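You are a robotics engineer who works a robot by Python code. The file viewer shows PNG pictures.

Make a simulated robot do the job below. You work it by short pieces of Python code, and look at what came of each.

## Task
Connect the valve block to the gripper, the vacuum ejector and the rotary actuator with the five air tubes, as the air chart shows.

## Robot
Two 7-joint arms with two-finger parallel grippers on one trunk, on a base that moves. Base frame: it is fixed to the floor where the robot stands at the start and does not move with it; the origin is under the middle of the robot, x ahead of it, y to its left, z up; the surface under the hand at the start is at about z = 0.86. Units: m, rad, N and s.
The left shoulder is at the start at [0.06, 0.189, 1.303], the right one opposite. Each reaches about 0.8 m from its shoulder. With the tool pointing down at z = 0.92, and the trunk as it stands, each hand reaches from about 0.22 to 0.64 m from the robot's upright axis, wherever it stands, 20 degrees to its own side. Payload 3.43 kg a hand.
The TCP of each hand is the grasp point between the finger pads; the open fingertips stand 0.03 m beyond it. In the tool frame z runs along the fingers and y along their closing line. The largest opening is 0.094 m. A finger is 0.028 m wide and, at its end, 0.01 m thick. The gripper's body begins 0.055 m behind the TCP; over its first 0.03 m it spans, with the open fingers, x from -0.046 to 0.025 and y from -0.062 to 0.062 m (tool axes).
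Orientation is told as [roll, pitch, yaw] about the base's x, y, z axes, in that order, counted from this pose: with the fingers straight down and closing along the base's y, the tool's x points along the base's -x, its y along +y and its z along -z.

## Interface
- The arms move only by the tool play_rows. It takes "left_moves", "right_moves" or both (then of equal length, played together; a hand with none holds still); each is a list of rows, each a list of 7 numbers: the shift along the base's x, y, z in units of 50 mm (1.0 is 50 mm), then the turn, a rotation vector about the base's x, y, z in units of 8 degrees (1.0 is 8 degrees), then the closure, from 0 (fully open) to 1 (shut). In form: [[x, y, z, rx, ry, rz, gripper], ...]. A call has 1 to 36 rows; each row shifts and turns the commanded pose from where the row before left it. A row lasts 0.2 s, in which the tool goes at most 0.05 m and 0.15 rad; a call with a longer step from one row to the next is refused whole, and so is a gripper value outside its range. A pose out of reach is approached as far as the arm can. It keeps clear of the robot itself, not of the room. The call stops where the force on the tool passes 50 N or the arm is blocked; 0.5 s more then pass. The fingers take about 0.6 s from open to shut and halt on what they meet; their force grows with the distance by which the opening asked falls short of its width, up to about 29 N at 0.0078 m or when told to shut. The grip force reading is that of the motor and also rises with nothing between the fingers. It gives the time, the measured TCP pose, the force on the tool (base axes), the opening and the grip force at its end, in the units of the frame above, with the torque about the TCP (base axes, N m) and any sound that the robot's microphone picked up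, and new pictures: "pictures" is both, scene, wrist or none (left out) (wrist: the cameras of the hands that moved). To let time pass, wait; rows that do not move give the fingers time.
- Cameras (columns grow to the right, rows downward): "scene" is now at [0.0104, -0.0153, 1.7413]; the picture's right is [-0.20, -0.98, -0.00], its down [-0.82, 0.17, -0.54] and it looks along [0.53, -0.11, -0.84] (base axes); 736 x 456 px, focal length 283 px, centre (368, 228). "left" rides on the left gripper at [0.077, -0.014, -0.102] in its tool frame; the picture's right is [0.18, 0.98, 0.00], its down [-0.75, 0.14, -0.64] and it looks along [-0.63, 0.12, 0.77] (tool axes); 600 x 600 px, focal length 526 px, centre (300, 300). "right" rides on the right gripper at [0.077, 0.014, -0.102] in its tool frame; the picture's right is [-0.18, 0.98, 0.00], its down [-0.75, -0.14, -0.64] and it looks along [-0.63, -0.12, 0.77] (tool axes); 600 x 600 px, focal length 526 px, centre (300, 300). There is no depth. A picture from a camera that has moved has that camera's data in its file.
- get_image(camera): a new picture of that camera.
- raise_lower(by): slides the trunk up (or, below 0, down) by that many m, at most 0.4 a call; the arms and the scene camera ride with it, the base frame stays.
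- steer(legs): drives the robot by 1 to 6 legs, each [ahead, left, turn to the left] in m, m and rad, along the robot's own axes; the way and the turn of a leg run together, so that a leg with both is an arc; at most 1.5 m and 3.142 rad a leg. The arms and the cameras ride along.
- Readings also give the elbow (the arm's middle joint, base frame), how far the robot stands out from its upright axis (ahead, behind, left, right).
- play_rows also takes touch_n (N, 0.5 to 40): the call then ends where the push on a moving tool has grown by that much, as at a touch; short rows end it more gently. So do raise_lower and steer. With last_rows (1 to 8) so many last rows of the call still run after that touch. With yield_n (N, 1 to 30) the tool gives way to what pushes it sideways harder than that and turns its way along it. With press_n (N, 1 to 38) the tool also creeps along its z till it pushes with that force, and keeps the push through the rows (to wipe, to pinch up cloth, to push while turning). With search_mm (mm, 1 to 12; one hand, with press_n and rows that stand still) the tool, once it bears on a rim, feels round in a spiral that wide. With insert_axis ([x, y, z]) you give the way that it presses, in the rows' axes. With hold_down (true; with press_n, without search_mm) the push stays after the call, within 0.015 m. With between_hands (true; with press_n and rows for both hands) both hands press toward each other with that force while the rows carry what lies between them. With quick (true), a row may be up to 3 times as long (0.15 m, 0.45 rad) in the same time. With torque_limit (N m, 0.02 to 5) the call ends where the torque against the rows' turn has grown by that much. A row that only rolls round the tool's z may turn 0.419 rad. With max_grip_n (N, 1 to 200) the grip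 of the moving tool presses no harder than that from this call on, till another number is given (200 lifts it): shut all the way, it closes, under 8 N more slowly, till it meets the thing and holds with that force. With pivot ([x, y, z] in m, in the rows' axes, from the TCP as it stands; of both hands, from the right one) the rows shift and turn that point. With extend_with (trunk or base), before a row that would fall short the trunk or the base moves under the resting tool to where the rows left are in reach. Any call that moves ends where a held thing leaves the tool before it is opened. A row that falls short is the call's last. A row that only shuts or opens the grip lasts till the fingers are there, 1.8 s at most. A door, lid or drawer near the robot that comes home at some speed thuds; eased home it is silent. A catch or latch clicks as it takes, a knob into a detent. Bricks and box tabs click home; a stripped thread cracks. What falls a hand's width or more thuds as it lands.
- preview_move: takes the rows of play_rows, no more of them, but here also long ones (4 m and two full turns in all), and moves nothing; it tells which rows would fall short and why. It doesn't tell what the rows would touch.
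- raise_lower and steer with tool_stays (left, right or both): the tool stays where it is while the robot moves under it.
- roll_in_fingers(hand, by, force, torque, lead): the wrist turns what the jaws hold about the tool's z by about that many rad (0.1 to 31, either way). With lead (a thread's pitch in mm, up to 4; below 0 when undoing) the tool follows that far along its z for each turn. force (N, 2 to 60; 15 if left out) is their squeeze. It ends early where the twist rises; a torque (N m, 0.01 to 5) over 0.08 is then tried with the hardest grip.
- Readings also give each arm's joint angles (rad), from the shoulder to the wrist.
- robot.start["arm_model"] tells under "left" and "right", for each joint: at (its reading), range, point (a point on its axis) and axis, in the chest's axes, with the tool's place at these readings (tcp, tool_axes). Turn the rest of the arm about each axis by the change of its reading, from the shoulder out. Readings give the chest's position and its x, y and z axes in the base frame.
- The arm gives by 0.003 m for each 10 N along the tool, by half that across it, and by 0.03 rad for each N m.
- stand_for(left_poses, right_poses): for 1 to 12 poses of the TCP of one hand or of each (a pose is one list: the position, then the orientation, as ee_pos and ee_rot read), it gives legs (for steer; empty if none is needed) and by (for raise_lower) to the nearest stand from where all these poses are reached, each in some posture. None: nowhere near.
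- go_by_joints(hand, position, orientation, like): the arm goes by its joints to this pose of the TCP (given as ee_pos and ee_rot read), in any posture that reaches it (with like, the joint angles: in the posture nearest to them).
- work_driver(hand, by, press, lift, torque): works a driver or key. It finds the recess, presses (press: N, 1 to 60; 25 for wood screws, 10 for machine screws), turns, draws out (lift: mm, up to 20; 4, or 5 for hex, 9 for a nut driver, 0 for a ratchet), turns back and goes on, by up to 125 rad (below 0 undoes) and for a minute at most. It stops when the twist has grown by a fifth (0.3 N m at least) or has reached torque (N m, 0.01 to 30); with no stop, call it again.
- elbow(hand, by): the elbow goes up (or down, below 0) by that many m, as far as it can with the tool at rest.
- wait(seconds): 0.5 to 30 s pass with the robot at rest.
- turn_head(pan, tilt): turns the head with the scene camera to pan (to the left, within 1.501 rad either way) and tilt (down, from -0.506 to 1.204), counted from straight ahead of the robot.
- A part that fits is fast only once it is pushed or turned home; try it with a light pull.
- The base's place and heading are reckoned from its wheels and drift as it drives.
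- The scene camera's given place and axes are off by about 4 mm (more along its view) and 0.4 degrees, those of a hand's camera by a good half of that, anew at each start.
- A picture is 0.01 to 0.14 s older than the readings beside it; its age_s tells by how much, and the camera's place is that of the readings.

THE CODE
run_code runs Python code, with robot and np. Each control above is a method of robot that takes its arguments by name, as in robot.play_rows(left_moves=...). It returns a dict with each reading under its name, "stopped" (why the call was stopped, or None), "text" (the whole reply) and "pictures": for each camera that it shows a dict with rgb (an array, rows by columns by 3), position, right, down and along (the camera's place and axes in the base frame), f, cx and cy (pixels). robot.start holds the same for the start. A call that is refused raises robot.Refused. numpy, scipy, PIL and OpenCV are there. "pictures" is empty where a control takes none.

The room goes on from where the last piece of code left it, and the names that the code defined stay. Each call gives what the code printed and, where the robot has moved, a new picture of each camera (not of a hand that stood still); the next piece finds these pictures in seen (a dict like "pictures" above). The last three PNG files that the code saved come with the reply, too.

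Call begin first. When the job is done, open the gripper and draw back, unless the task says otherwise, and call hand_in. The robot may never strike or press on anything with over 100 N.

Request:
begin()

```text
The code runs in /workdir/runs/start0.
clock: 0.0
left_ee_pos: [0.3973, 0.1157, 1.1483]
left_ee_rot: [0.001, 0.001, -0.001]
left_force: [0.5, 0.6, 0.7]
left_torque: [0.04, -0.02, 0.01]
left_grip_width: 0.0938
left_gripper_force: 0.2
left_joint angles: [-0.215, 0.288, 0.351, 1.925, 0.0, 0.578, 0.215]
left_elbow: [0.2255, 0.1545, 1.5598]
right_ee_pos: [0.2213, -0.3965, 1.2234]
right_ee_rot: [0.0, 0.002, 0.001]
right_force: [-0.3, -0.6, 0.0]
right_torque: [-0.03, -0.03, -0.01]
right_grip_width: 0.0942
right_gripper_force: 0.1
right_joint angles: [0.909, 0.017, 0.131, 2.29, 0.0, 0.703, -0.909]
right_elbow: [0.0975, -0.2335, 1.6174]
trunk travel left (down, up): [-0.875, 0.115]
robot x, y, heading: [-0.0025, -0.0007, 0.002]
stands out: [0.446, 0.23, 0.266, 0.459]
chest position: [0.0011, -0.0006, 1.3021]
chest axes: [[1.0, 0.0, -0.0008], [0.0, 1.0, 0.0007], [0.0008, -0.0007, 1.0]]
head pan, tilt: [-0.202, 1.0]
at 0 s; pictures: scene, right, left
```

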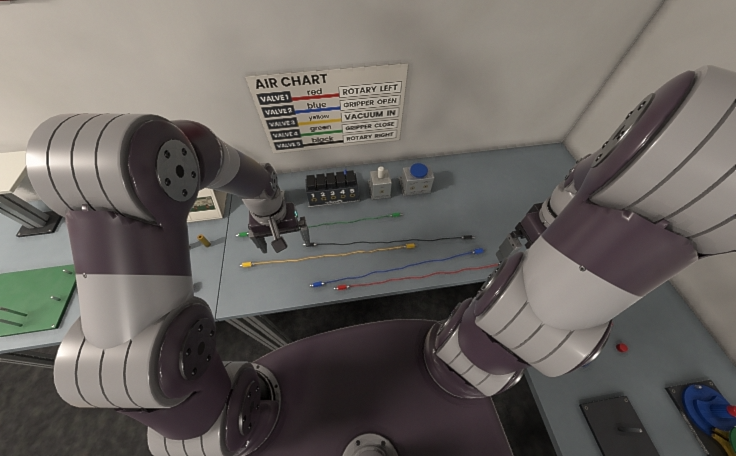

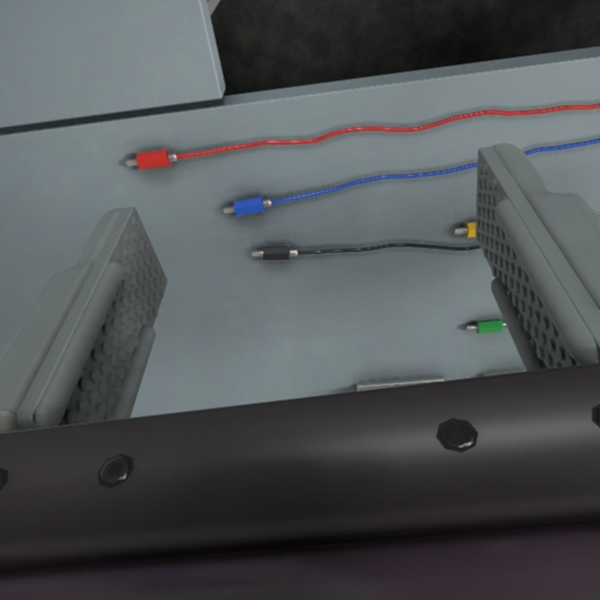

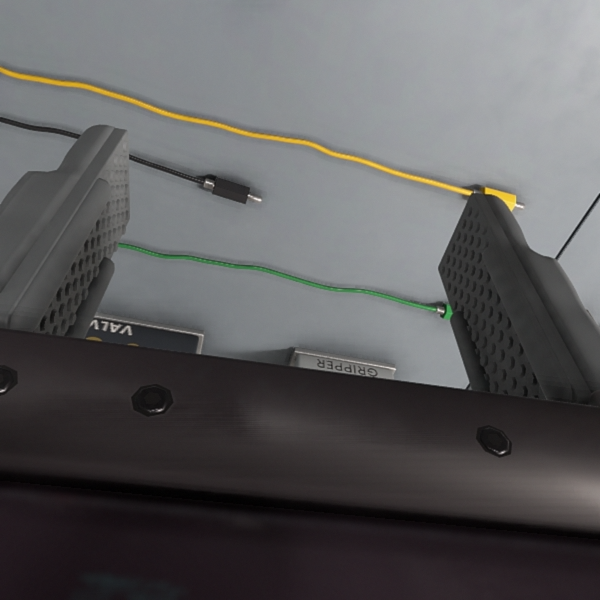

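```python
from PIL import Image
import json
s=robot.start
print(s.keys())
for k,v in s['pictures'].items():
    print(k,{kk:vv for kk,vv in v.items() if kk!='rgb'})
print(s['arm_model'])
im=Image.fromarray(s['pictures']['scene']['rgb'])
im.crop((220,50,520,310)).resize((1200,1040),Image.LANCZOS).save('a.png')
```

```text
dict_keys(['stopped', 'text', 'clock', 'left_ee_pos', 'left_ee_rot', 'left_force', 'left_torque', 'left_grip_width', 'left_gripper_force', 'left_joint angles', 'left_elbow', 'right_ee_pos', 'right_ee_rot', 'right_force', 'right_torque', 'right_grip_width', 'right_gripper_force', 'right_joint angles', 'right_elbow', 'trunk travel left (down, up)', 'robot x, y, heading', 'stands out', 'chest position', 'chest axes', 'head pan, tilt', 'pictures', 'arm_model'])
scene {'position': array([ 0.0104, -0.0153,  1.7413]), 'right': array([-2.009e-01, -9.796e-01, -5.000e-04]), 'down': array([-0.8246,  0.1693, -0.5398]), 'along': array([ 0.5289, -0.108 , -0.8418]), 'f': 283.4, 'cx': 368.0, 'cy': 228.0, 'age_s': 0.036}
right {'position': array([ 0.1447, -0.3823,  1.3254]), 'right': array([1.834e-01, 9.830e-01, 3.000e-04]), 'down': array([ 0.7552, -0.1411,  0.6401]), 'along': array([ 0.6293, -0.1172, -0.7683]), 'f': 525.8, 'cx': 300.0, 'cy': 300.0, 'age_s': 0.049}
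left {'position': array([0.3216, 0.1006, 1.2502]), 'right': array([-1.826e-01,  9.832e-01, -7.000e-04]), 'down': array([0.7545, 0.1406, 0.6411]), 'along': array([ 0.6304,  0.1165, -0.7675]), 'f': 525.8, 'cx': 300.0, 'cy': 300.0, 'age_s': 0.045}
{'left': {'at': [-0.2138, 0.28728, 0.35064, 1.92597, -0.00017, 0.57788, 0.2138], 'range': [[-2.25147, 2.25147], [-0.31416, 2.70526], [-0.45379, 1.65806], [0.03491, 2.56563], [-2.86234, 2.86234], [-2.00713, 0.95993], [-3.00197, 3.00197]], 'point': [[0.059, 0.1897, -0.0997], [0.0589, 0.1897, 0.0003], [0.1027, 0.1803, 0.1526], [0.2222, 0.1544, 0.2596], [0.2969, 0.1381, 0.2061], [0.3952, 0.1167, 0.0522], [0.3952, 0.1167, -0.0178]], 'axis': [[-0.0008, 0.0007, 1.0], [0.2122, 0.9772, -0.0005], [0.2122, 0.9772, -0.0005], [0.2122, 0.9772, -0.0005], [-0.5344, 0.1165, 0.8371], [0.2123, 0.9772, -0.0004], [-0.0008, 0.0006, 1.0]], 'slides': [False, False, False, False, False, False, False], 'tcp': [0.3953, 0.1166, -0.1528], 'tool_axes': [[-1.0, 0.0001, -0.0008], [0.0001, 1.0, -0.0006], [0.0008, -0.0006, -1.0]]}, 'right': {'at': [0.90984, 0.01745, 0.1316, 2.28935, -0.00017, 0.70337, -0.90984], 'range': [[-2.25147, 2.25147], [-0.31416, 2.70526], [-0.45379, 1.65806], [0.03491, 2.56563], [-2.86234, 2.86234], [-2.00713, 0.95993], [-3.00197, 3.00197]], 'point': [[0.059, -0.188, -0.0994], [0.0589, -0.1879, 0.0006], [0.0605, -0.19, 0.1593], [0.0958, -0.2356, 0.3112], [0.1465, -0.3007, 0.2677], [0.2196, -0.3947, 0.1276], [0.2197, -0.3947, 0.0576]], 'axis': [[0.0008, -0.0007, -1.0], [0.7894, 0.6139, 0.0002], [0.7894, 0.6139, 0.0002], [0.7894, 0.6139, 0.0002], [0.3977, -0.5111, -0.762], [0.7894, 0.6139, 0.0002], [0.0008, -0.0007, -1.0]], 'slides': [False, False, False, False, False, False, False], 'tcp': [0.2198, -0.3948, -0.0774], 'tool_axes': [[-1.0, 0.0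, -0.0008], [0.0, 1.0, -0.0007], [0.0008, -0.0007, -1.0]]}}
at 0 s; pictures: a.png
```

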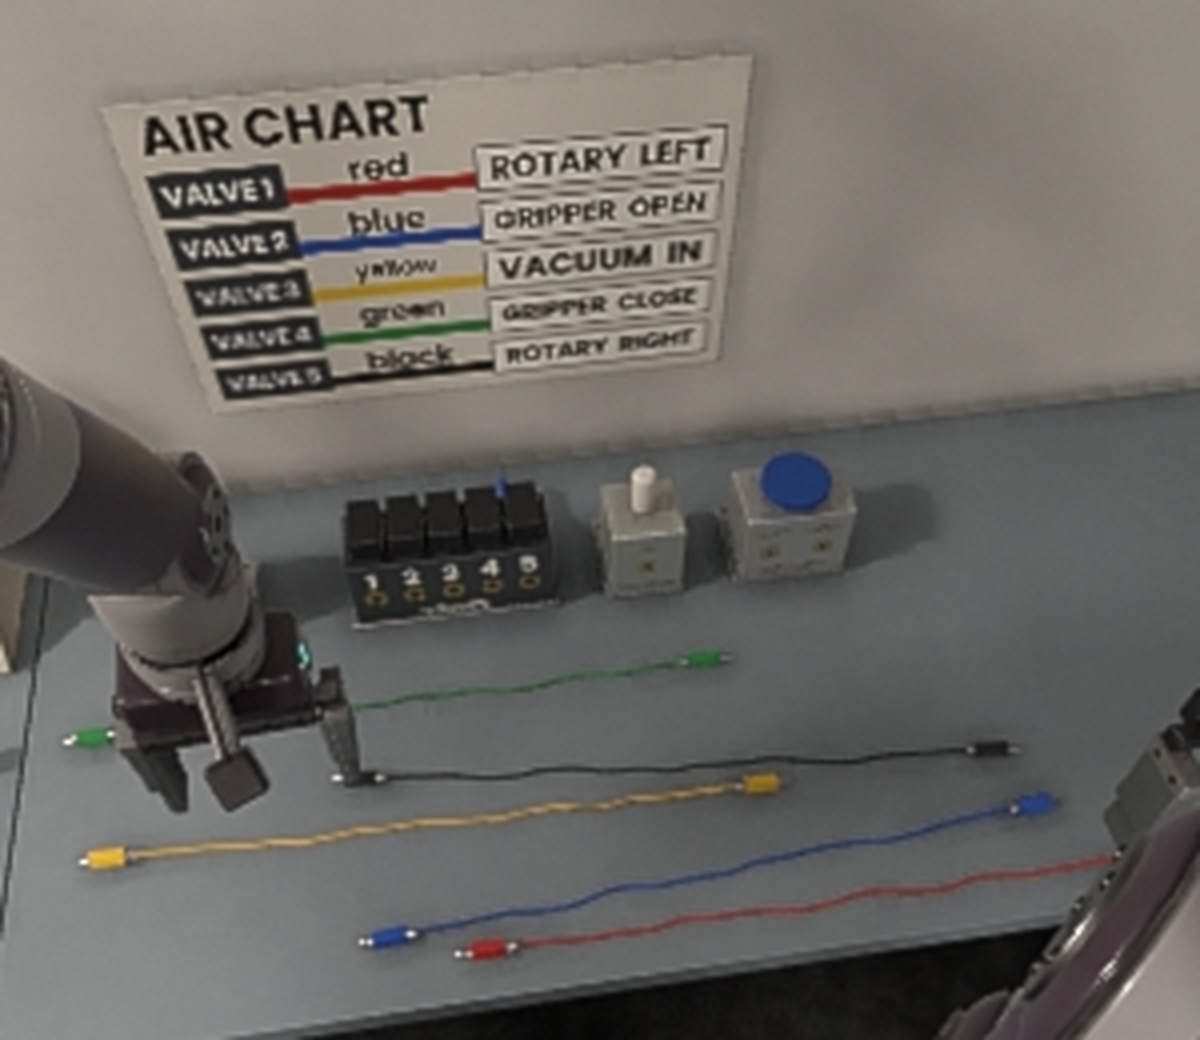

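```python
from scipy.spatial.transform import Rotation as Rot
import cv2
R0=np.diag([-1.,1,-1])
def Rm(rpy): return Rot.from_euler('xyz',rpy).as_matrix()@R0
def rpy_of(R): return Rot.from_matrix(R@R0.T).as_euler('xyz')
def ray(p,u,v):
    d=np.array(p['along'])+np.array(p['right'])*(u-p['cx'])/p['f']+np.array(p['down'])*(v-p['cy'])/p['f']
    return np.array(p['position']),d/np.linalg.norm(d)
def onz(p,u,v,z):
    o,d=ray(p,u,v); return o+d*(z-o[2])/d[2]
def onx(p,u,v,x):
    o,d=ray(p,u,v); return o+d*(x-o[0])/d[0]
def proj(p,P):
    q=np.array(P)-p['position']; z=q@p['along']
    return np.array([p['cx']+p['f']*(q@p['right'])/z,p['cy']+p['f']*(q@p['down'])/z])
def tri(obs):
    A=np.zeros((3,3));b=np.zeros(3)
    for p,u,v in obs:
        o,d=ray(p,u,v);M=np.eye(3)-np.outer(d,d);A+=M;b+=M@o
    P=np.linalg.solve(A,b)
    return P,[np.round(proj(p,P)-[u,v],1) for p,u,v in obs]
np.set_printoptions(precision=4,suppress=True,linewidth=160)
P0=s['pictures']
sc=P0['scene']
def c(u,v): return (220+u/4,50+v/4)
print('black L',tri([(sc,*c(360,778)),(P0['left'],231,190)]))
print('blue R',tri([(sc,*c(1035,803)),(P0['right'],248,206)]))
print('black R',tri([(sc,*c(992,749)),(P0['right'],276,253)]))
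print('green R',tri([(sc,*c(705,659)),(P0['right'],490,327)]))
for n,(u,v) in dict(greenL=(95,738),greenR=(705,659),yelL=(105,858),yelR=(762,784),blkL=(360,778),blkR=(992,749),bluL=(388,937),bluR=(1035,803),redL=(487,949),vbL=(355,628),vbR=(560,607),vacL=(605,597),vacR=(682,590),rotL=(735,582),rotR=(842,571),wall=(900,420),edge=(700,985)).items():
    print(n,onz(sc,*c(u,v),0.865))
```

```text
black L (array([0.518 , 0.0841, 0.893 ]), [array([ 0. , -0.1]), array([ 0.2, -0.4])])
blue R (array([ 0.3817, -0.4765,  0.8858]), [array([-0., -0.]), array([ 0. , -0.1])])
black R (array([ 0.4402, -0.4621,  0.8844]), [array([-0., -0.]), array([ 0. , -0.1])])
green R (array([ 0.5903, -0.2417,  0.8779]), [array([ 0.1, -0.3]), array([ 0.2, -0.8])])
greenL [0.6241 0.3186 0.865 ]
greenR [ 0.5978 -0.2445  0.865 ]
yelL [0.5    0.3066 0.865 ]
yelR [ 0.4569 -0.2595  0.865 ]
blkL [0.5343 0.0874 0.865 ]
blkR [ 0.4499 -0.4721  0.865 ]
bluL [0.3811 0.0788 0.865 ]
bluR [ 0.3907 -0.4877  0.865 ]
redL [0.3547 0.0013 0.865 ]
vbL [0.7012 0.0768 0.865 ]
vbR [ 0.6866 -0.1216  0.865 ]
vacL [ 0.6899 -0.1672  0.865 ]
vacR [ 0.6832 -0.2434  0.865 ]
rotL [ 0.6824 -0.2973  0.865 ]
rotR [ 0.6745 -0.4056  0.865 ]
wall [ 0.8665 -0.5361  0.865 ]
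edge [ 0.291  -0.1601  0.865 ]
at 0 s; pictures: none, as the robot has not moved
```

```python
ST={'r':s}
def upd(r):
    ST['r']=r; return r
def pose(h):
    r=ST['r']; return np.array(r[h+'_ee_pos']),Rm(r[h+'_ee_rot'])
GR={'left':0.,'right':0.}
def rows_to(h,pos=None,R=None,g=None,step=0.04,astep=0.12,n=None,frm=None):
    p0,Rr=pose(h) if frm is None else frm
    pos=p0 if pos is None else np.array(pos,float)
    if R is None: R=Rr
    R=np.array(R,float)
    if R.shape==(3,): R=Rm(R)
    dp=pos-p0; rv=Rot.from_matrix(R@Rr.T).as_rotvec()
    if n is None: n=max(1,int(np.ceil(max(np.linalg.norm(dp)/step,np.linalg.norm(rv)/astep))))
    if g is None: g=GR[h]
    return [list(dp/n/0.05)+list(np.degrees(rv)/n/8)+[g] for i in range(n)]
def brief(r,h):
    print(h,'pos',np.array(r[h+'_ee_pos']),'rot',np.array(r[h+'_ee_rot']),'F',r[h+'_force'],'T',r[h+'_torque'],'w',r[h+'_grip_width'],'gf',r[h+'_gripper_force'],'| stop:',r['stopped'], '| t',r['clock'])
def extra(r):
    for l in r['text'].split('\n'):
        if not any(l.startswith(k) for k in ['clock','left_','right_','trunk travel','robot x','stands out','chest','head pan']) and l.strip(): print('   >>',l)
def play(h,rows,q=False,**kw):
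    r=upd(robot.play_rows(**{h+'_moves':[[float(x) for x in row] for row in rows]},**kw)); GR[h]=rows[-1][6]
    if not q: brief(r,h); extra(r)
    return r
def move(h,pos=None,R=None,g=None,step=0.04,astep=0.12,q=False,**kw):
    rows=rows_to(h,pos,R,g,step,astep)
    while rows:
        r=play(h,rows[:36],q=q,**kw); rows=rows[36:]
        if r['stopped']: break
    return r
def pic(cam):
    r=robot.get_image(camera=cam); return r['pictures'][cam]
def up(p,name,box=None,sc=1.5):
    im=Image.fromarray(p['rgb'])
    if box: im=im.crop(box)
    im.resize((int(im.width*sc),int(im.height*sc)),Image.LANCZOS).rotate(180).save(name)
for h,p in (('left',[0.53,0.2,1.0]),('right',[0.5,-0.3,1.0])):
    print(robot.preview_move(**{h+'_moves':rows_to(h,p,[0,-0.6,0])})['text'])
```

```text
every row is in reach
every row is in reach
at 0 s; pictures: scene
```

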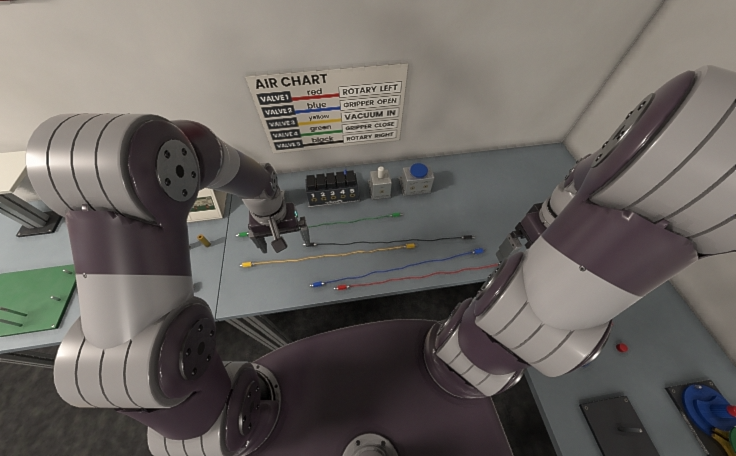

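```python
move('left',[0.55,0.2,0.99],[0,-0.6,0]); move('right',[0.55,-0.28,0.99],[0,-0.6,0])
L1=pic('left');R1=pic('right')
up(L1,'a.png');up(R1,'b.png')
print(ST['r']['text'])
```

```text
left pos [0.5494 0.1996 0.9888] rot [-0.002 -0.599  0.   ] F [-0.9, -0.7, -0.2] T [0.01, -0.04, -0.01] w 0.0938 gf 0.1 | stop: None | t 2.5
   >> left joints allow a turn about the tool's z of: [5.76, -2.967]
right pos [ 0.5519 -0.278   0.9899] rot [ 0.002 -0.599 -0.001] F [0.0, -0.3, -0.2] T [0.04, 0.02, -0.02] w 0.0942 gf 0.0 | stop: None | t 5.4
   >> right joints allow a turn about the tool's z of: [5.934, -1.92]
clock: 5.4
left_ee_pos: [0.5514, 0.2008, 0.9903]
left_ee_rot: [-0.002, -0.601, 0.001]
left_force: [0.1, -0.5, 0.2]
left_torque: [-0.01, 0.0, -0.02]
left_grip_width: 0.0938
left_gripper_force: 0.0
left_joint angles: [0.031, 0.368, 1.515, 0.688, -0.552, -0.037, 0.525]
left_elbow: [0.2594, 0.1948, 1.3705]
right_ee_pos: [0.5519, -0.278, 0.9899]
right_ee_rot: [0.002, -0.599, -0.001]
right_force: [0.0, -0.3, -0.2]
right_torque: [0.04, 0.02, -0.02]
right_grip_width: 0.0942
right_gripper_force: 0.0
right_joint angles: [0.234, 0.417, 1.482, 0.641, 1.457, 0.133, -1.651]
right_elbow: [0.2598, -0.2365, 1.3651]
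right joints allow a turn about the tool's z of: [5.934, -1.92]
trunk travel left (down, up): [-0.875, 0.115]
robot x, y, heading: [-0.0025, -0.0007, 0.002]
stands out: [0.58, 0.23, 0.262, 0.34]
chest position: [0.0018, -0.0005, 1.3028]
chest axes: [[1.0, 0.0, -0.0014], [0.0, 1.0, 0.0002], [0.0014, -0.0002, 1.0]]
head pan, tilt: [-0.202, 1.0]
at 5 s; pictures: scene, right, left, a.png, b.png
```

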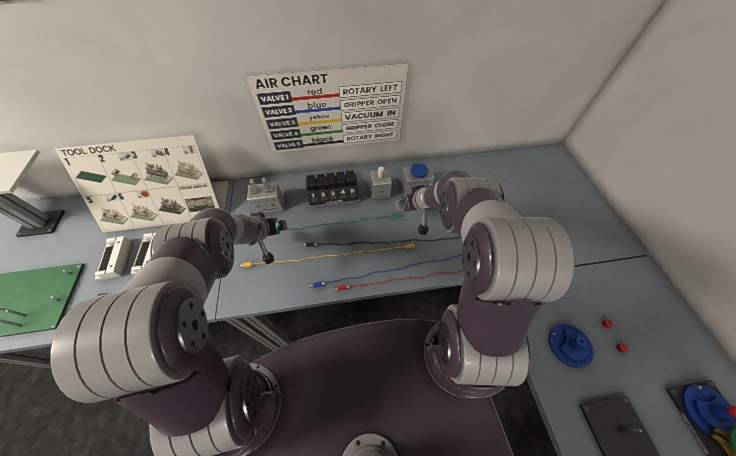

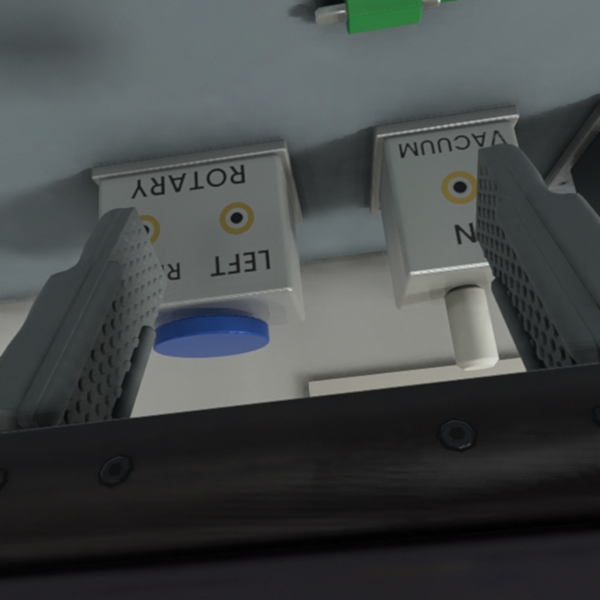

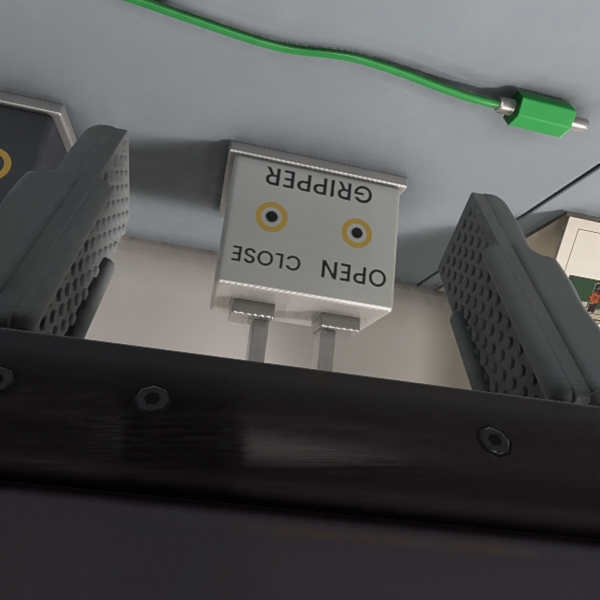

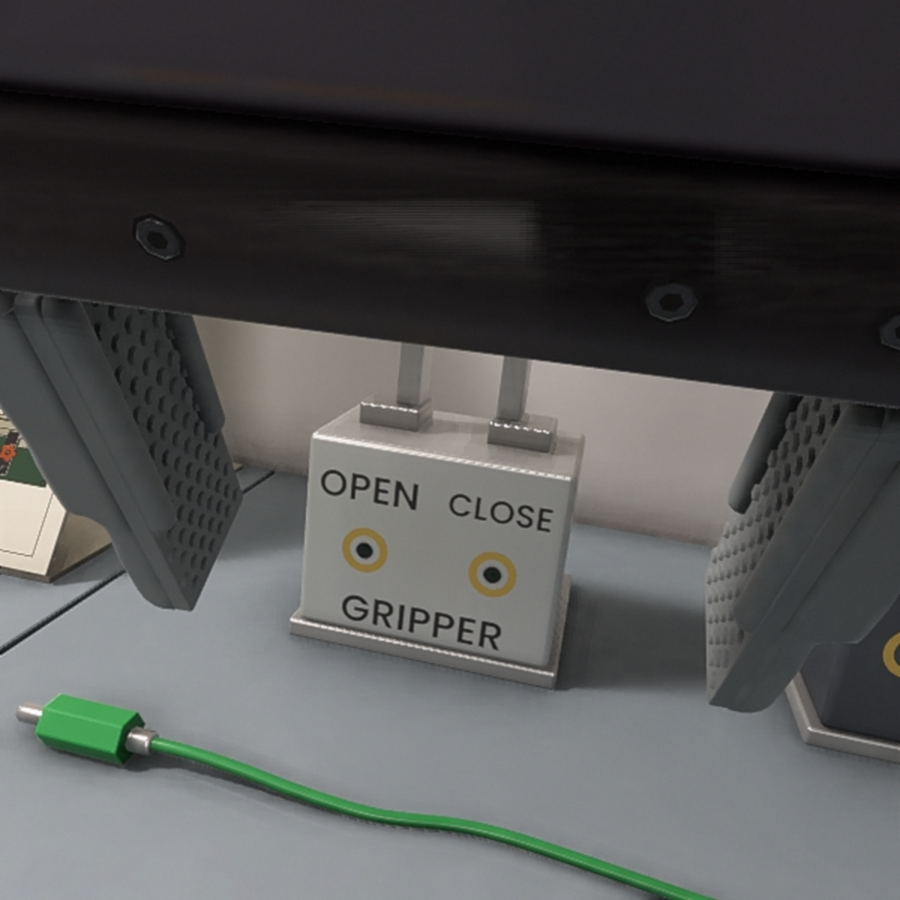

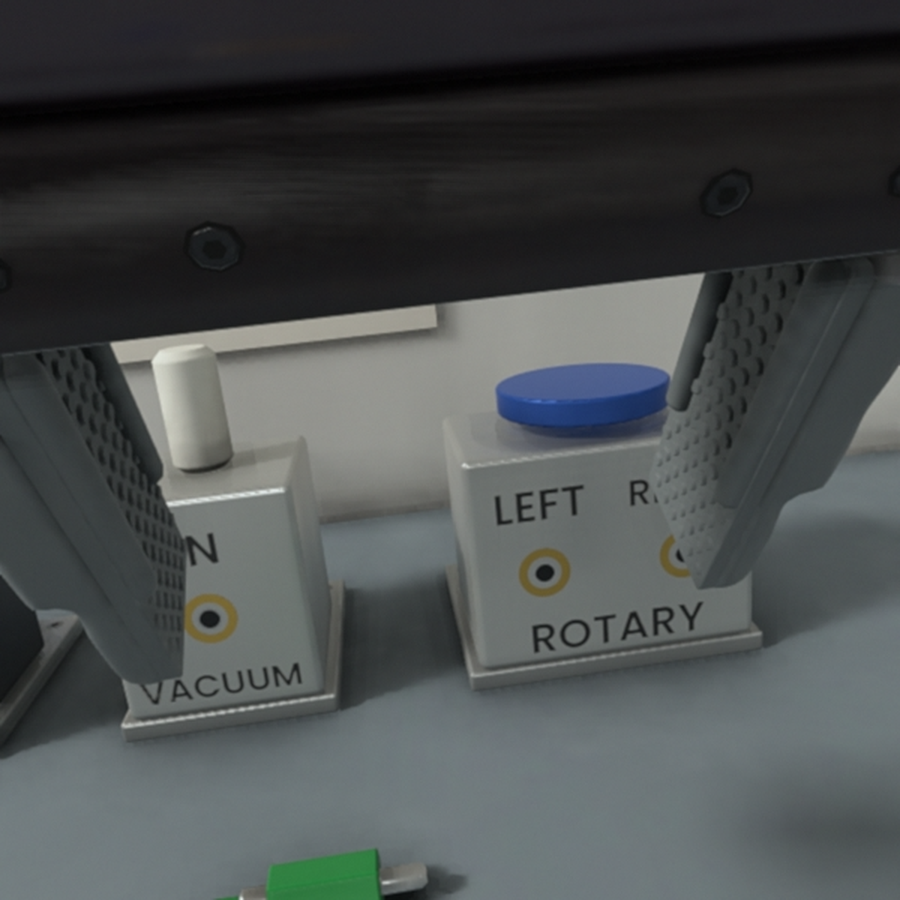

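```python
def rings(p):
    rgb=p['rgb'].astype(float)
    y=(rgb[...,0]+rgb[...,1])/2-rgb[...,2]
    m=((y>35)&(rgb[...,0]>rgb[...,1]*1.03)).astype(np.uint8)
    cs,hi=cv2.findContours(m,cv2.RETR_CCOMP,cv2.CHAIN_APPROX_NONE)
    out=[]
    if hi is None: return out
    for i,cn in enumerate(cs):
        if hi[0][i][3]!=-1 or hi[0][i][2]==-1 or len(cn)<25: continue
        e=cv2.fitEllipse(cn); a=np.pi*e[1][0]*e[1][1]/4
        if abs(cv2.contourArea(cn)/a-1)>0.04: continue
        k=hi[0][i][2]; best=None
        while k!=-1:
            if best is None or len(cs[k])>len(cs[best]): best=k
            k=hi[0][k][0]
        if len(cs[best])<12: continue
        e2=cv2.fitEllipse(cs[best])
        if np.hypot(*(np.array(e2[0])-e[0]))>1.5: continue
        out.append(((e[0][0]+e2[0][0])/2+0.5,(e[0][1]+e2[0][1])/2+0.5,max(e[1]),max(e2[1])))
    return out
V={'left':[],'right':[]}
def snap(h):
    r=robot.get_image(camera=h); p=r['pictures'][h]
    if h+'_ee_pos' in r: upd(r)
    p['tcp'],p['R']=pose(h); return p
print(robot.get_image(camera='left').keys())
for h in V:
    V[h].append(snap(h)); print(h,np.round(rings(V[h][-1]),1))
for pos,rot in [([0.59,0.15,0.98],[0,-0.5,0.35]),([0.59,0.06,0.98],[0,-0.6,0]),([0.58,0.0,0.98],[0,-0.6,-0.2])]:
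    move('left',pos,rot); robot.wait(seconds=0.5); V['left'].append(snap('left')); print(np.round(rings(V['left'][-1]),1))
for i in range(3): up(V['left'][-3+i],'abc'[i]+'.png',sc=1)
```

```text
dict_keys(['stopped', 'text', 'taken', 'pictures'])
left [[356.8 233.2  30.6  21.7]
 [271.6 216.9  31.5  22.5]]
right [[236.9 218.2  32.5  25.3]
 [460.  187.6  34.9  25.8]]
left pos [0.5888 0.1494 0.9808] rot [ 0.002 -0.5    0.353] F [0.1, 0.3, -0.3] T [-0.03, 0.0, -0.01] w 0.0938 gf 0.0 | stop: None | t 6.8
   >> left joints allow a turn about the tool's z of: [5.236, -2.094]
[[356.6 272.1  31.4  22.4]
 [279.6 243.2  34.7  24.6]]
left pos [0.5893 0.0609 0.9805] rot [ 0.001 -0.6   -0.005] F [-0.1, 0.4, -0.1] T [0.01, -0.04, 0.02] w 0.0938 gf 0.1 | stop: None | t 8.7
   >> left joints allow a turn about the tool's z of: [5.76, -2.269]
[[255.4 191.8  38.8  26.2]
 [180.7 177.2  40.4  27.1]
 [ 20.2 145.8  43.5  30.4]]
left pos [ 0.5802 -0.0007  0.9796] rot [ 0.005 -0.596 -0.202] F [-0.5, 0.5, -0.2] T [0.03, -0.02, 0.04] w 0.0938 gf 0.0 | stop: None | t 10.1
   >> left joints allow a turn about the tool's z of: [5.76, -2.443]
[[422.6 219.7  37.3  25.8]
 [351.1 212.5  37.   25.2]
 [280.  205.4  36.8  25.2]
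 [209.3 198.3  36.6  25.8]]
at 11 s; pictures: scene, left, a.png, b.png, c.png
```

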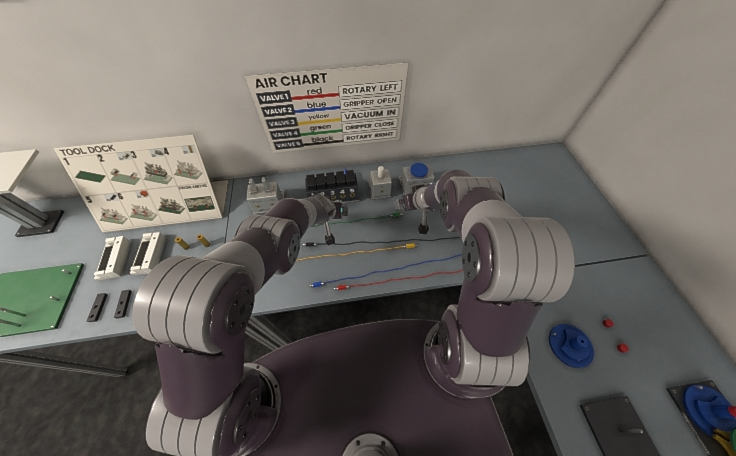

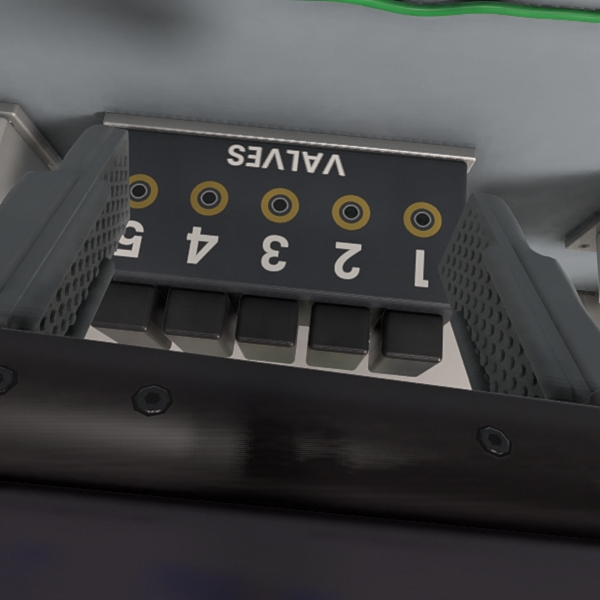

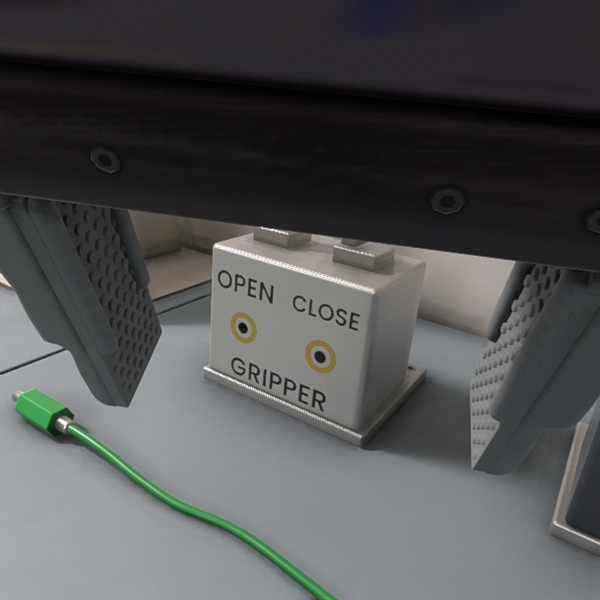

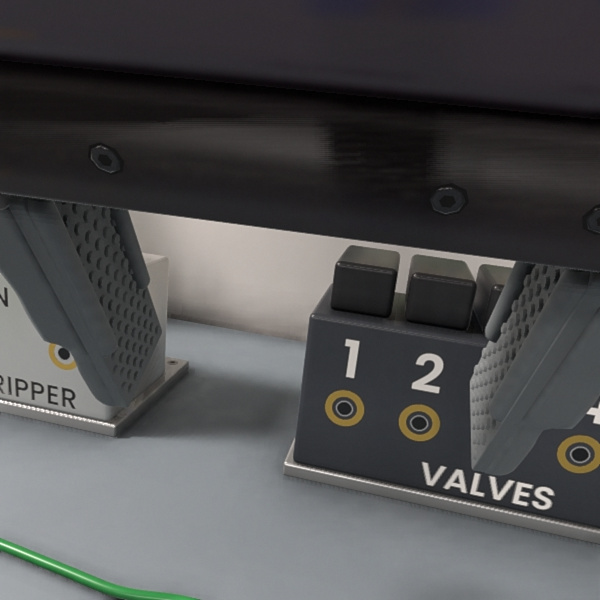

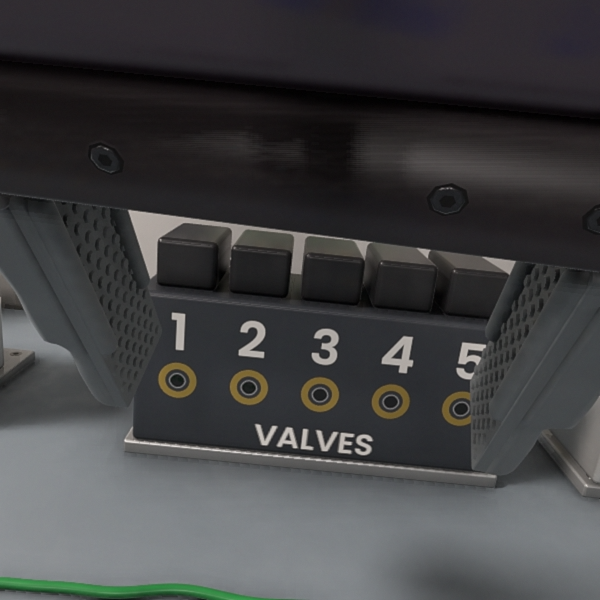

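```python
def settle(t=0.5): return upd(robot.wait(seconds=t))
def look(h,pos,rot):
    r=move(h,pos,rot,q=True); 
    if r['stopped']: print('STOP',r['stopped'])
    settle(); p=snap(h); V[h].append(p); print(h,p['tcp'],rpy_of(p['R']),np.round([x[:2] for x in rings(p)],1).tolist()); return p
for pos,rot in [([0.58,-0.04,0.97],[0,-0.9,0]),([0.60,-0.02,0.98],[0.3,-0.3,0]),([0.60,0.03,0.99],[-0.3,-0.4,-0.4]),([0.58,-0.03,0.96],[0,-0.5,0.3]),([0.6,0.2,0.96],[0,-0.5,0]),([0.58,0.24,0.97],[0.2,-0.8,-0.4]),([0.6,0.2,0.99],[-0.3,-0.3,0])]:
    look('left',pos,rot)
move('left',[0.48,0.25,1.05],[0,-0.3,0])
for pos,rot in [([0.59,-0.34,0.97],[0,-0.5,0]),([0.58,-0.34,0.97],[0.3,-0.8,0.3]),([0.59,-0.27,0.98],[-0.2,-0.4,-0.4]),([0.59,-0.2,0.97],[0,-0.5,0]),([0.58,-0.16,0.97],[0.2,-0.8,-0.3]),([0.59,-0.07,0.98],[0,-0.5,0.3]),([0.58,-0.03,0.98],[0,-0.7,0.]),([0.60,-0.03,0.99],[-0.3,-0.3,0.])]:
    look('right',pos,rot)
move('right',[0.48,-0.25,1.05],[0,-0.3,0])
```

```text
left [ 0.5801 -0.0402  0.9675] [-0.003 -0.901  0.002] [[462.0, 172.4], [393.5, 158.5], [321.5, 143.9], [245.8, 128.5], [166.1, 112.3]]
left [ 0.6    -0.02    0.9828] [ 0.298 -0.305  0.003] [[335.9, 254.0], [270.3, 253.2], [197.1, 252.2]]
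left [0.5984 0.0308 0.9883] [-0.302 -0.398 -0.402] [[391.5, 255.2], [323.0, 247.2], [261.4, 240.0], [205.9, 233.5]]
left [ 0.5798 -0.0321  0.9622] [ 0.003 -0.503  0.299] [[338.1, 289.5], [279.5, 271.1], [213.6, 250.2]]
left [0.601  0.2005 0.9593] [-0.005 -0.5   -0.002] [[373.1, 278.3], [269.6, 259.3]]
left [0.5797 0.242  0.9704] [ 0.201 -0.797 -0.4  ] [[248.8, 171.5], [351.0, 169.1]]
left [0.6005 0.2001 0.9883] [-0.295 -0.3    0.005] [[429.0, 313.4], [332.1, 276.6]]
left pos [0.4798 0.2486 1.0501] rot [-0.004 -0.299  0.   ] F [0.3, 0.4, 0.0] T [0.01, 0.01, -0.01] w 0.0938 gf 0.0 | stop: None | t 28.6
   >> left joints allow a turn about the tool's z of: [5.585, -1.222]
right [ 0.5888 -0.34    0.9704] [-0.002 -0.501 -0.002] [[243.3, 241.6], [356.1, 227.0]]
right [ 0.5769 -0.341   0.9707] [ 0.306 -0.802  0.296] [[78.2, 213.6], [199.6, 191.5], [403.4, 154.2], [537.9, 129.5], [572.6, 123.0]]
right [ 0.5913 -0.2704  0.9816] [-0.201 -0.398 -0.399] [[259.6, 266.4], [342.4, 246.2]]
right [ 0.59   -0.1982  0.9712] [-0.002 -0.505 -0.002] [[308.2, 239.2]]
right [ 0.5797 -0.1614  0.968 ] [ 0.198 -0.799 -0.297] [[34.4, 268.2], [241.2, 196.3], [478.2, 114.0], [564.0, 84.1]]
right [ 0.5911 -0.0703  0.9796] [-0.001 -0.498  0.3  ] [[421.9, 234.7], [354.9, 233.1], [284.1, 231.4], [209.1, 229.8]]
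right [ 0.5791 -0.0298  0.9803] [ 0.006 -0.703  0.002] [[189.3, 203.5], [259.8, 193.3], [331.5, 182.9], [404.4, 172.2]]
right [ 0.6005 -0.0289  0.9898] [-0.301 -0.296 -0.   ] [[411.6, 251.4], [337.6, 247.0], [269.5, 243.0]]
right pos [ 0.4784 -0.2496  1.0523] rot [-0.003 -0.3    0.001] F [0.4, -0.1, -0.7] T [0.02, 0.04, 0.02] w 0.0942 gf 0.1 | stop: None | t 47.9
   >> right joints allow a turn about the tool's z of: [4.363, -2.618]
at 48 s; pictures: scene, right, left
```

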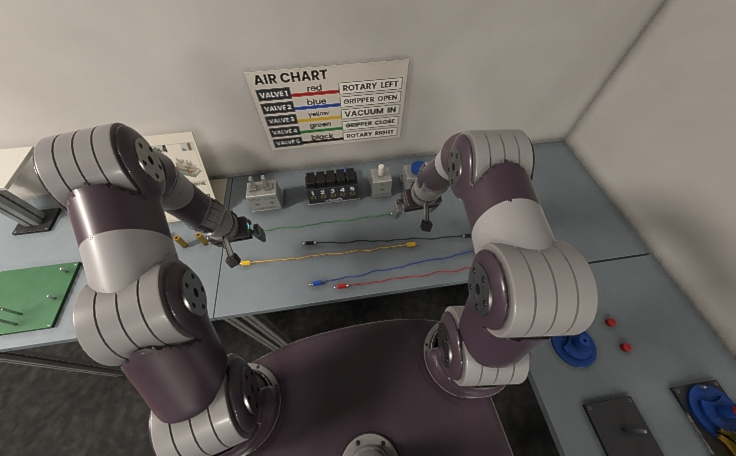

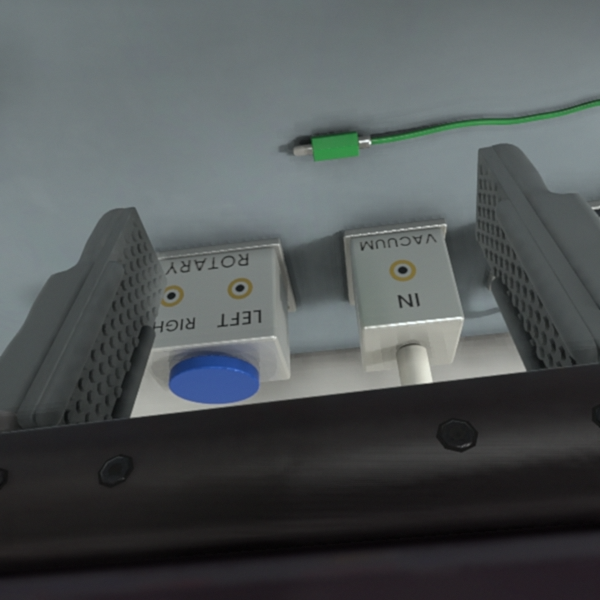

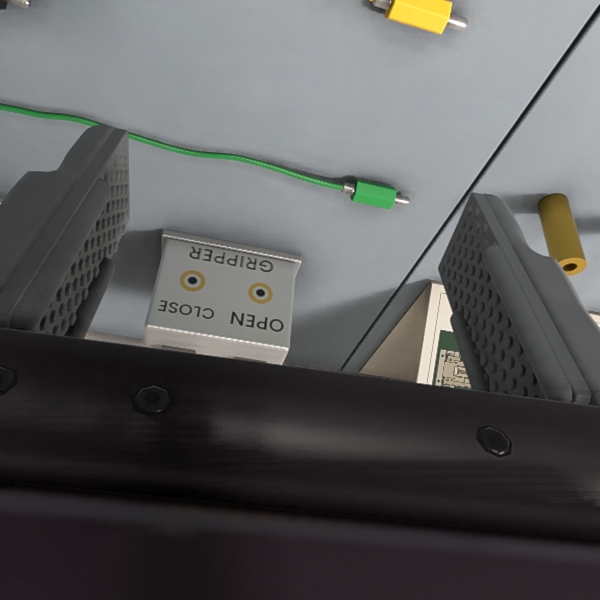

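```python
from scipy.optimize import least_squares
for h in V: V[h].append(snap(h))
l=V['left'];r_=V['right']
PORT={}
PORT['GO']=tri([(l[0],356.8,233.2),(l[1],356.6,272.1),(l[8],373.1,278.3)])[0]
PORT['GC']=tri([(l[0],271.6,216.9),(l[1],279.6,243.2),(l[8],269.6,259.3)])[0]
PORT['V1']=tri([(l[2],255.4,191.8),(l[3],422.6,219.7),(l[4],462,172.4)])[0]
PORT['V2']=tri([(l[2],180.7,177.2),(l[3],351.1,212.5),(l[4],393.5,158.5)])[0]
for k in (3,4,5): PORT['V%d'%k]=PORT['V1']+(k-1)*(PORT['V2']-PORT['V1'])
PORT['RL']=tri([(r_[0],236.9,218.2),(r_[1],356.1,227)])[0]
PORT['VA']=tri([(r_[0],460,187.6),(r_[4],308.2,239.2)])[0]
PORT['RR']=onx(r_[1],243.3,241.6,PORT['RL'][0])
for k in PORT: print(k,PORT[k])
names=list(PORT)
def corr(p,e):
    C=np.array([p['right'],p['down'],p['along']]).T
    U,_,Vt=np.linalg.svd(C);C=U@Vt
    C2=C@Rot.from_rotvec(e[3:6]).as_matrix()
    q=dict(p);q['position']=p['position']+C@e[:3];q['right'],q['down'],q['along']=C2.T
    return q
def collect():
    obs=[]
    for h in V:
        for i,p in enumerate(V[h]):
            for u,v,*_ in rings(p):
                d=[np.linalg.norm(proj(p,PORT[k])-[u,v]) for k in names]
                j=int(np.argmin(d))
                if d[j]<25: obs.append((h,i,j,u,v))
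                else: print('unmatched',h,i,u,v,d[j])
    return obs
obs=collect()
def res(x):
    E={'left':x[:6],'right':x[6:12]};P=x[12:].reshape(-1,3)
    o=[proj(corr(V[h][i],E[h]),P[j])-[u,v] for h,i,j,u,v in obs]
    return np.r_[np.ravel(o)/0.5,x[[0,1,2,6,7,8]]/0.003,x[[3,4,5,9,10,11]]/0.005]
x0=np.r_[np.zeros(12),np.ravel([PORT[k] for k in names])]
sol=least_squares(res,x0,loss='soft_l1',x_scale=0.001)
x=sol.x;E={'left':x[:6],'right':x[6:12]}
print(E, 'rms0',np.std(res(x0)[:-12])*.5,'rms',np.std(res(x)[:-12])*.5,len(obs))
sd=np.sqrt(np.diag(np.linalg.inv(sol.jac.T@sol.jac)));print(sd[:15])
for j,k in enumerate(names): PORT[k]=x[12+3*j:15+3*j].copy(); print(k,PORT[k])
rr=res(x)[:-12].reshape(-1,2)*.5
for o,e in zip(obs,rr): print(o[:3],np.round(e,1),end='; ')
```

```text
GO [0.7127 0.2509 0.9021]
GC [0.7096 0.1994 0.9021]
V1 [0.7025 0.0472 0.903 ]
V2 [0.7003 0.0116 0.9029]
V3 [ 0.6982 -0.0241  0.9028]
V4 [ 0.696  -0.0597  0.9028]
V5 [ 0.6939 -0.0954  0.9027]
RL [ 0.6854 -0.3254  0.9047]
VA [ 0.6916 -0.206   0.906 ]
RR [ 0.6854 -0.3784  0.9029]
{'left': array([-0.0018,  0.0008, -0.0016, -0.0004,  0.0039, -0.0076]), 'right': array([-0.0031, -0.0027, -0.0021,  0.0002, -0.0039, -0.0006])} rms0 3.545170532470327 rms 1.1850228888305185 63
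[0.001  0.0007 0.0005 0.0021 0.0035 0.0022 0.001  0.0008 0.0005 0.0019 0.0022 0.0015 0.001  0.0006 0.0007]
GO [0.7165 0.2514 0.9008]
GC [0.7138 0.1988 0.9009]
V1 [0.7025 0.0463 0.903 ]
V2 [0.7    0.0109 0.9033]
V3 [ 0.6981 -0.025   0.9033]
V4 [ 0.696  -0.0608  0.9037]
V5 [ 0.6939 -0.0968  0.9035]
RL [ 0.6803 -0.3286  0.9035]
VA [ 0.6875 -0.2096  0.9036]
RR [ 0.6769 -0.3805  0.9034]
('left', 0, 0) [-0.2 -2.5]; ('left', 0, 1) [-0.4 -2.6]; ('left', 1, 0) [-2.2  1.2]; ('left', 1, 1) [-2.6  1.1]; ('left', 2, 2) [-0.  -0.7]; ('left', 2, 3) [ 0.6 -1. ]; ('left', 2, 5) [-0.4 -1.3]; ('left', 3, 2) [ 1.5 -2.2]; ('left', 3, 3) [ 2.6 -2.3]; ('left', 3, 4) [ 2.6 -2.5]; ('left', 3, 5) [ 2.5 -2.2]; ('left', 4, 2) [-1.5  0.7]; ('left', 4, 3) [-0.5  0.9]; ('left', 4, 4) [-0.5  0.5]; ('left', 4, 5) [-0.7  0.9]; ('left', 4, 6) [-1.3  0. ]; ('left', 5, 2) [-1.2  0.7]; ('left', 5, 3) [-0.2  0.3]; ('left', 5, 4) [-0.2  0.1]; ('left', 6, 3) [-0.4  0.2]; ('left', 6, 4) [-0.1  0.1]; ('left', 6, 5) [0.  0.4]; ('left', 6, 6) [-0.  -0.1]; ('left', 7, 2) [1.9 0.2]; ('left', 7, 3) [3.2 0.1]; ('left', 7, 4) [ 3.5 -0.1]; ('left', 8, 0) [ 0.7 -0.2]; ('left', 8, 1) [ 0.8 -0. ]; ('left', 9, 1) [-0.7  0.3]; ('left', 9, 0) [-0.5  0.4]; ('left', 10, 0) [ 0.2 -0.2]; ('left', 10, 1) [ 0.5 -0.2]; ('left', 11, 0) [1.1 0.1]; ('left', 11, 1) [ 0.9 -0. ]; ('right', 0, 7) [-0.1  0.8]; ('right', 0, 8) [0.1 0.6]; ('right', 1, 9) [ 0.1 -0.2]; ('right', 1, 7) [ 0.2 -0.1]; ('right', 2, 9) [-0.1  1.7]; ('right', 2, 7) [0.  1.4]; ('right', 2, 8) [0.4 0.8]; ('right', 2, 6) [ 0.1 -0. ]; ('right', 2, 5) [0.2 0.1]; ('right', 3, 9) [ 0.1 -1. ]; ('right', 3, 7) [ 0.3 -0.6]; ('right', 4, 8) [-0.9 -1.9]; ('right', 5, 7) [-0.1 -0.5]; ('right', 5, 8) [ 0.8 -1. ]; ('right', 5, 6) [ 0.2 -1.7]; ('right', 5, 5) [-0.  -1.5]; ('right', 6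, 3) [-2.8 -1.5]; ('right', 6, 4) [-2.4 -1.2]; ('right', 6, 5) [-1.8 -0.3]; ('right', 6, 6) [-1.6 -0.4]; ('right', 7, 6) [1.4 1.8]; ('right', 7, 5) [1.3 2. ]; ('right', 7, 4) [0.6 1.3]; ('right', 7, 3) [-0.   1.3]; ('right', 8, 4) [-0.2  0. ]; ('right', 8, 5) [0.2 0.7]; ('right', 8, 6) [0.3 0.4]; ('right', 9, 7) [-1.2 -0.2]; ('right', 9, 8) [-1.   0.1];
at 48 s; pictures: none, as the robot has not moved
```

```python
def C(p,h): return corr(p,E[h])
def crop(p,cx,cy,hw=60,sc=5,grid=10):
    cx=int(cx);cy=int(cy)
    im=Image.fromarray(p['rgb']).crop((cx-hw,cy-hw,cx+hw,cy+hw)).resize((2*hw*sc,2*hw*sc),Image.BICUBIC)
    a=np.array(im)
    for t in range(int(np.ceil((cx-hw)/grid))*grid,cx+hw,grid):
        X=(t-cx+hw)*sc; cv2.line(a,(X,0),(X,8),(255,0,0),1)
        if t%(2*grid)==0: cv2.putText(a,str(t),(X-12,20),0,0.4,(255,0,0),1)
    for t in range(int(np.ceil((cy-hw)/grid))*grid,cy+hw,grid):
        Y=(t-cy+hw)*sc; cv2.line(a,(0,Y),(8,Y),(255,0,0),1)
        if t%(2*grid)==0: cv2.putText(a,str(t),(10,Y+4),0,0.4,(255,0,0),1)
    return a
Image.fromarray(np.hstack([crop(l[0],540,115),crop(l[1],557,185),crop(l[11],375,195)])).save('a.png')
YAW=-0.0615
def pz(k,back=0.03,dz=0.02): return list(PORT[k]+[-back,0,dz])+[0,-0.35,YAW]
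lp=[pz('GO'),pz('GC'),pz('V1'),pz('V2'),pz('V5'),[0.35,0,0.9,0,-0.35,1.5],[0.62,0.31,0.9,0,-0.35,1.5]]
rp=[pz('V2'),pz('V4'),pz('RR'),pz('VA'),[0.33,-0.53,0.9,0,-0.35,-1.6],[0.44,-0.46,0.9,0,-0.35,-1.6]]
print(robot.stand_for(left_poses=[[float(v) for v in p] for p in lp],right_poses=[[float(v) for v in p] for p in rp]))
```

```text
{'stopped': None, 'text': 'legs: [[0.15, 0.075, 0.0], [0.0, 0.0, -0.262]]\nby: -0.1', 'legs': [[0.15, 0.075, 0.0], [0.0, 0.0, -0.262]], 'by': -0.1, 'pictures': {}}
at 48 s; pictures: scene, a.png
```

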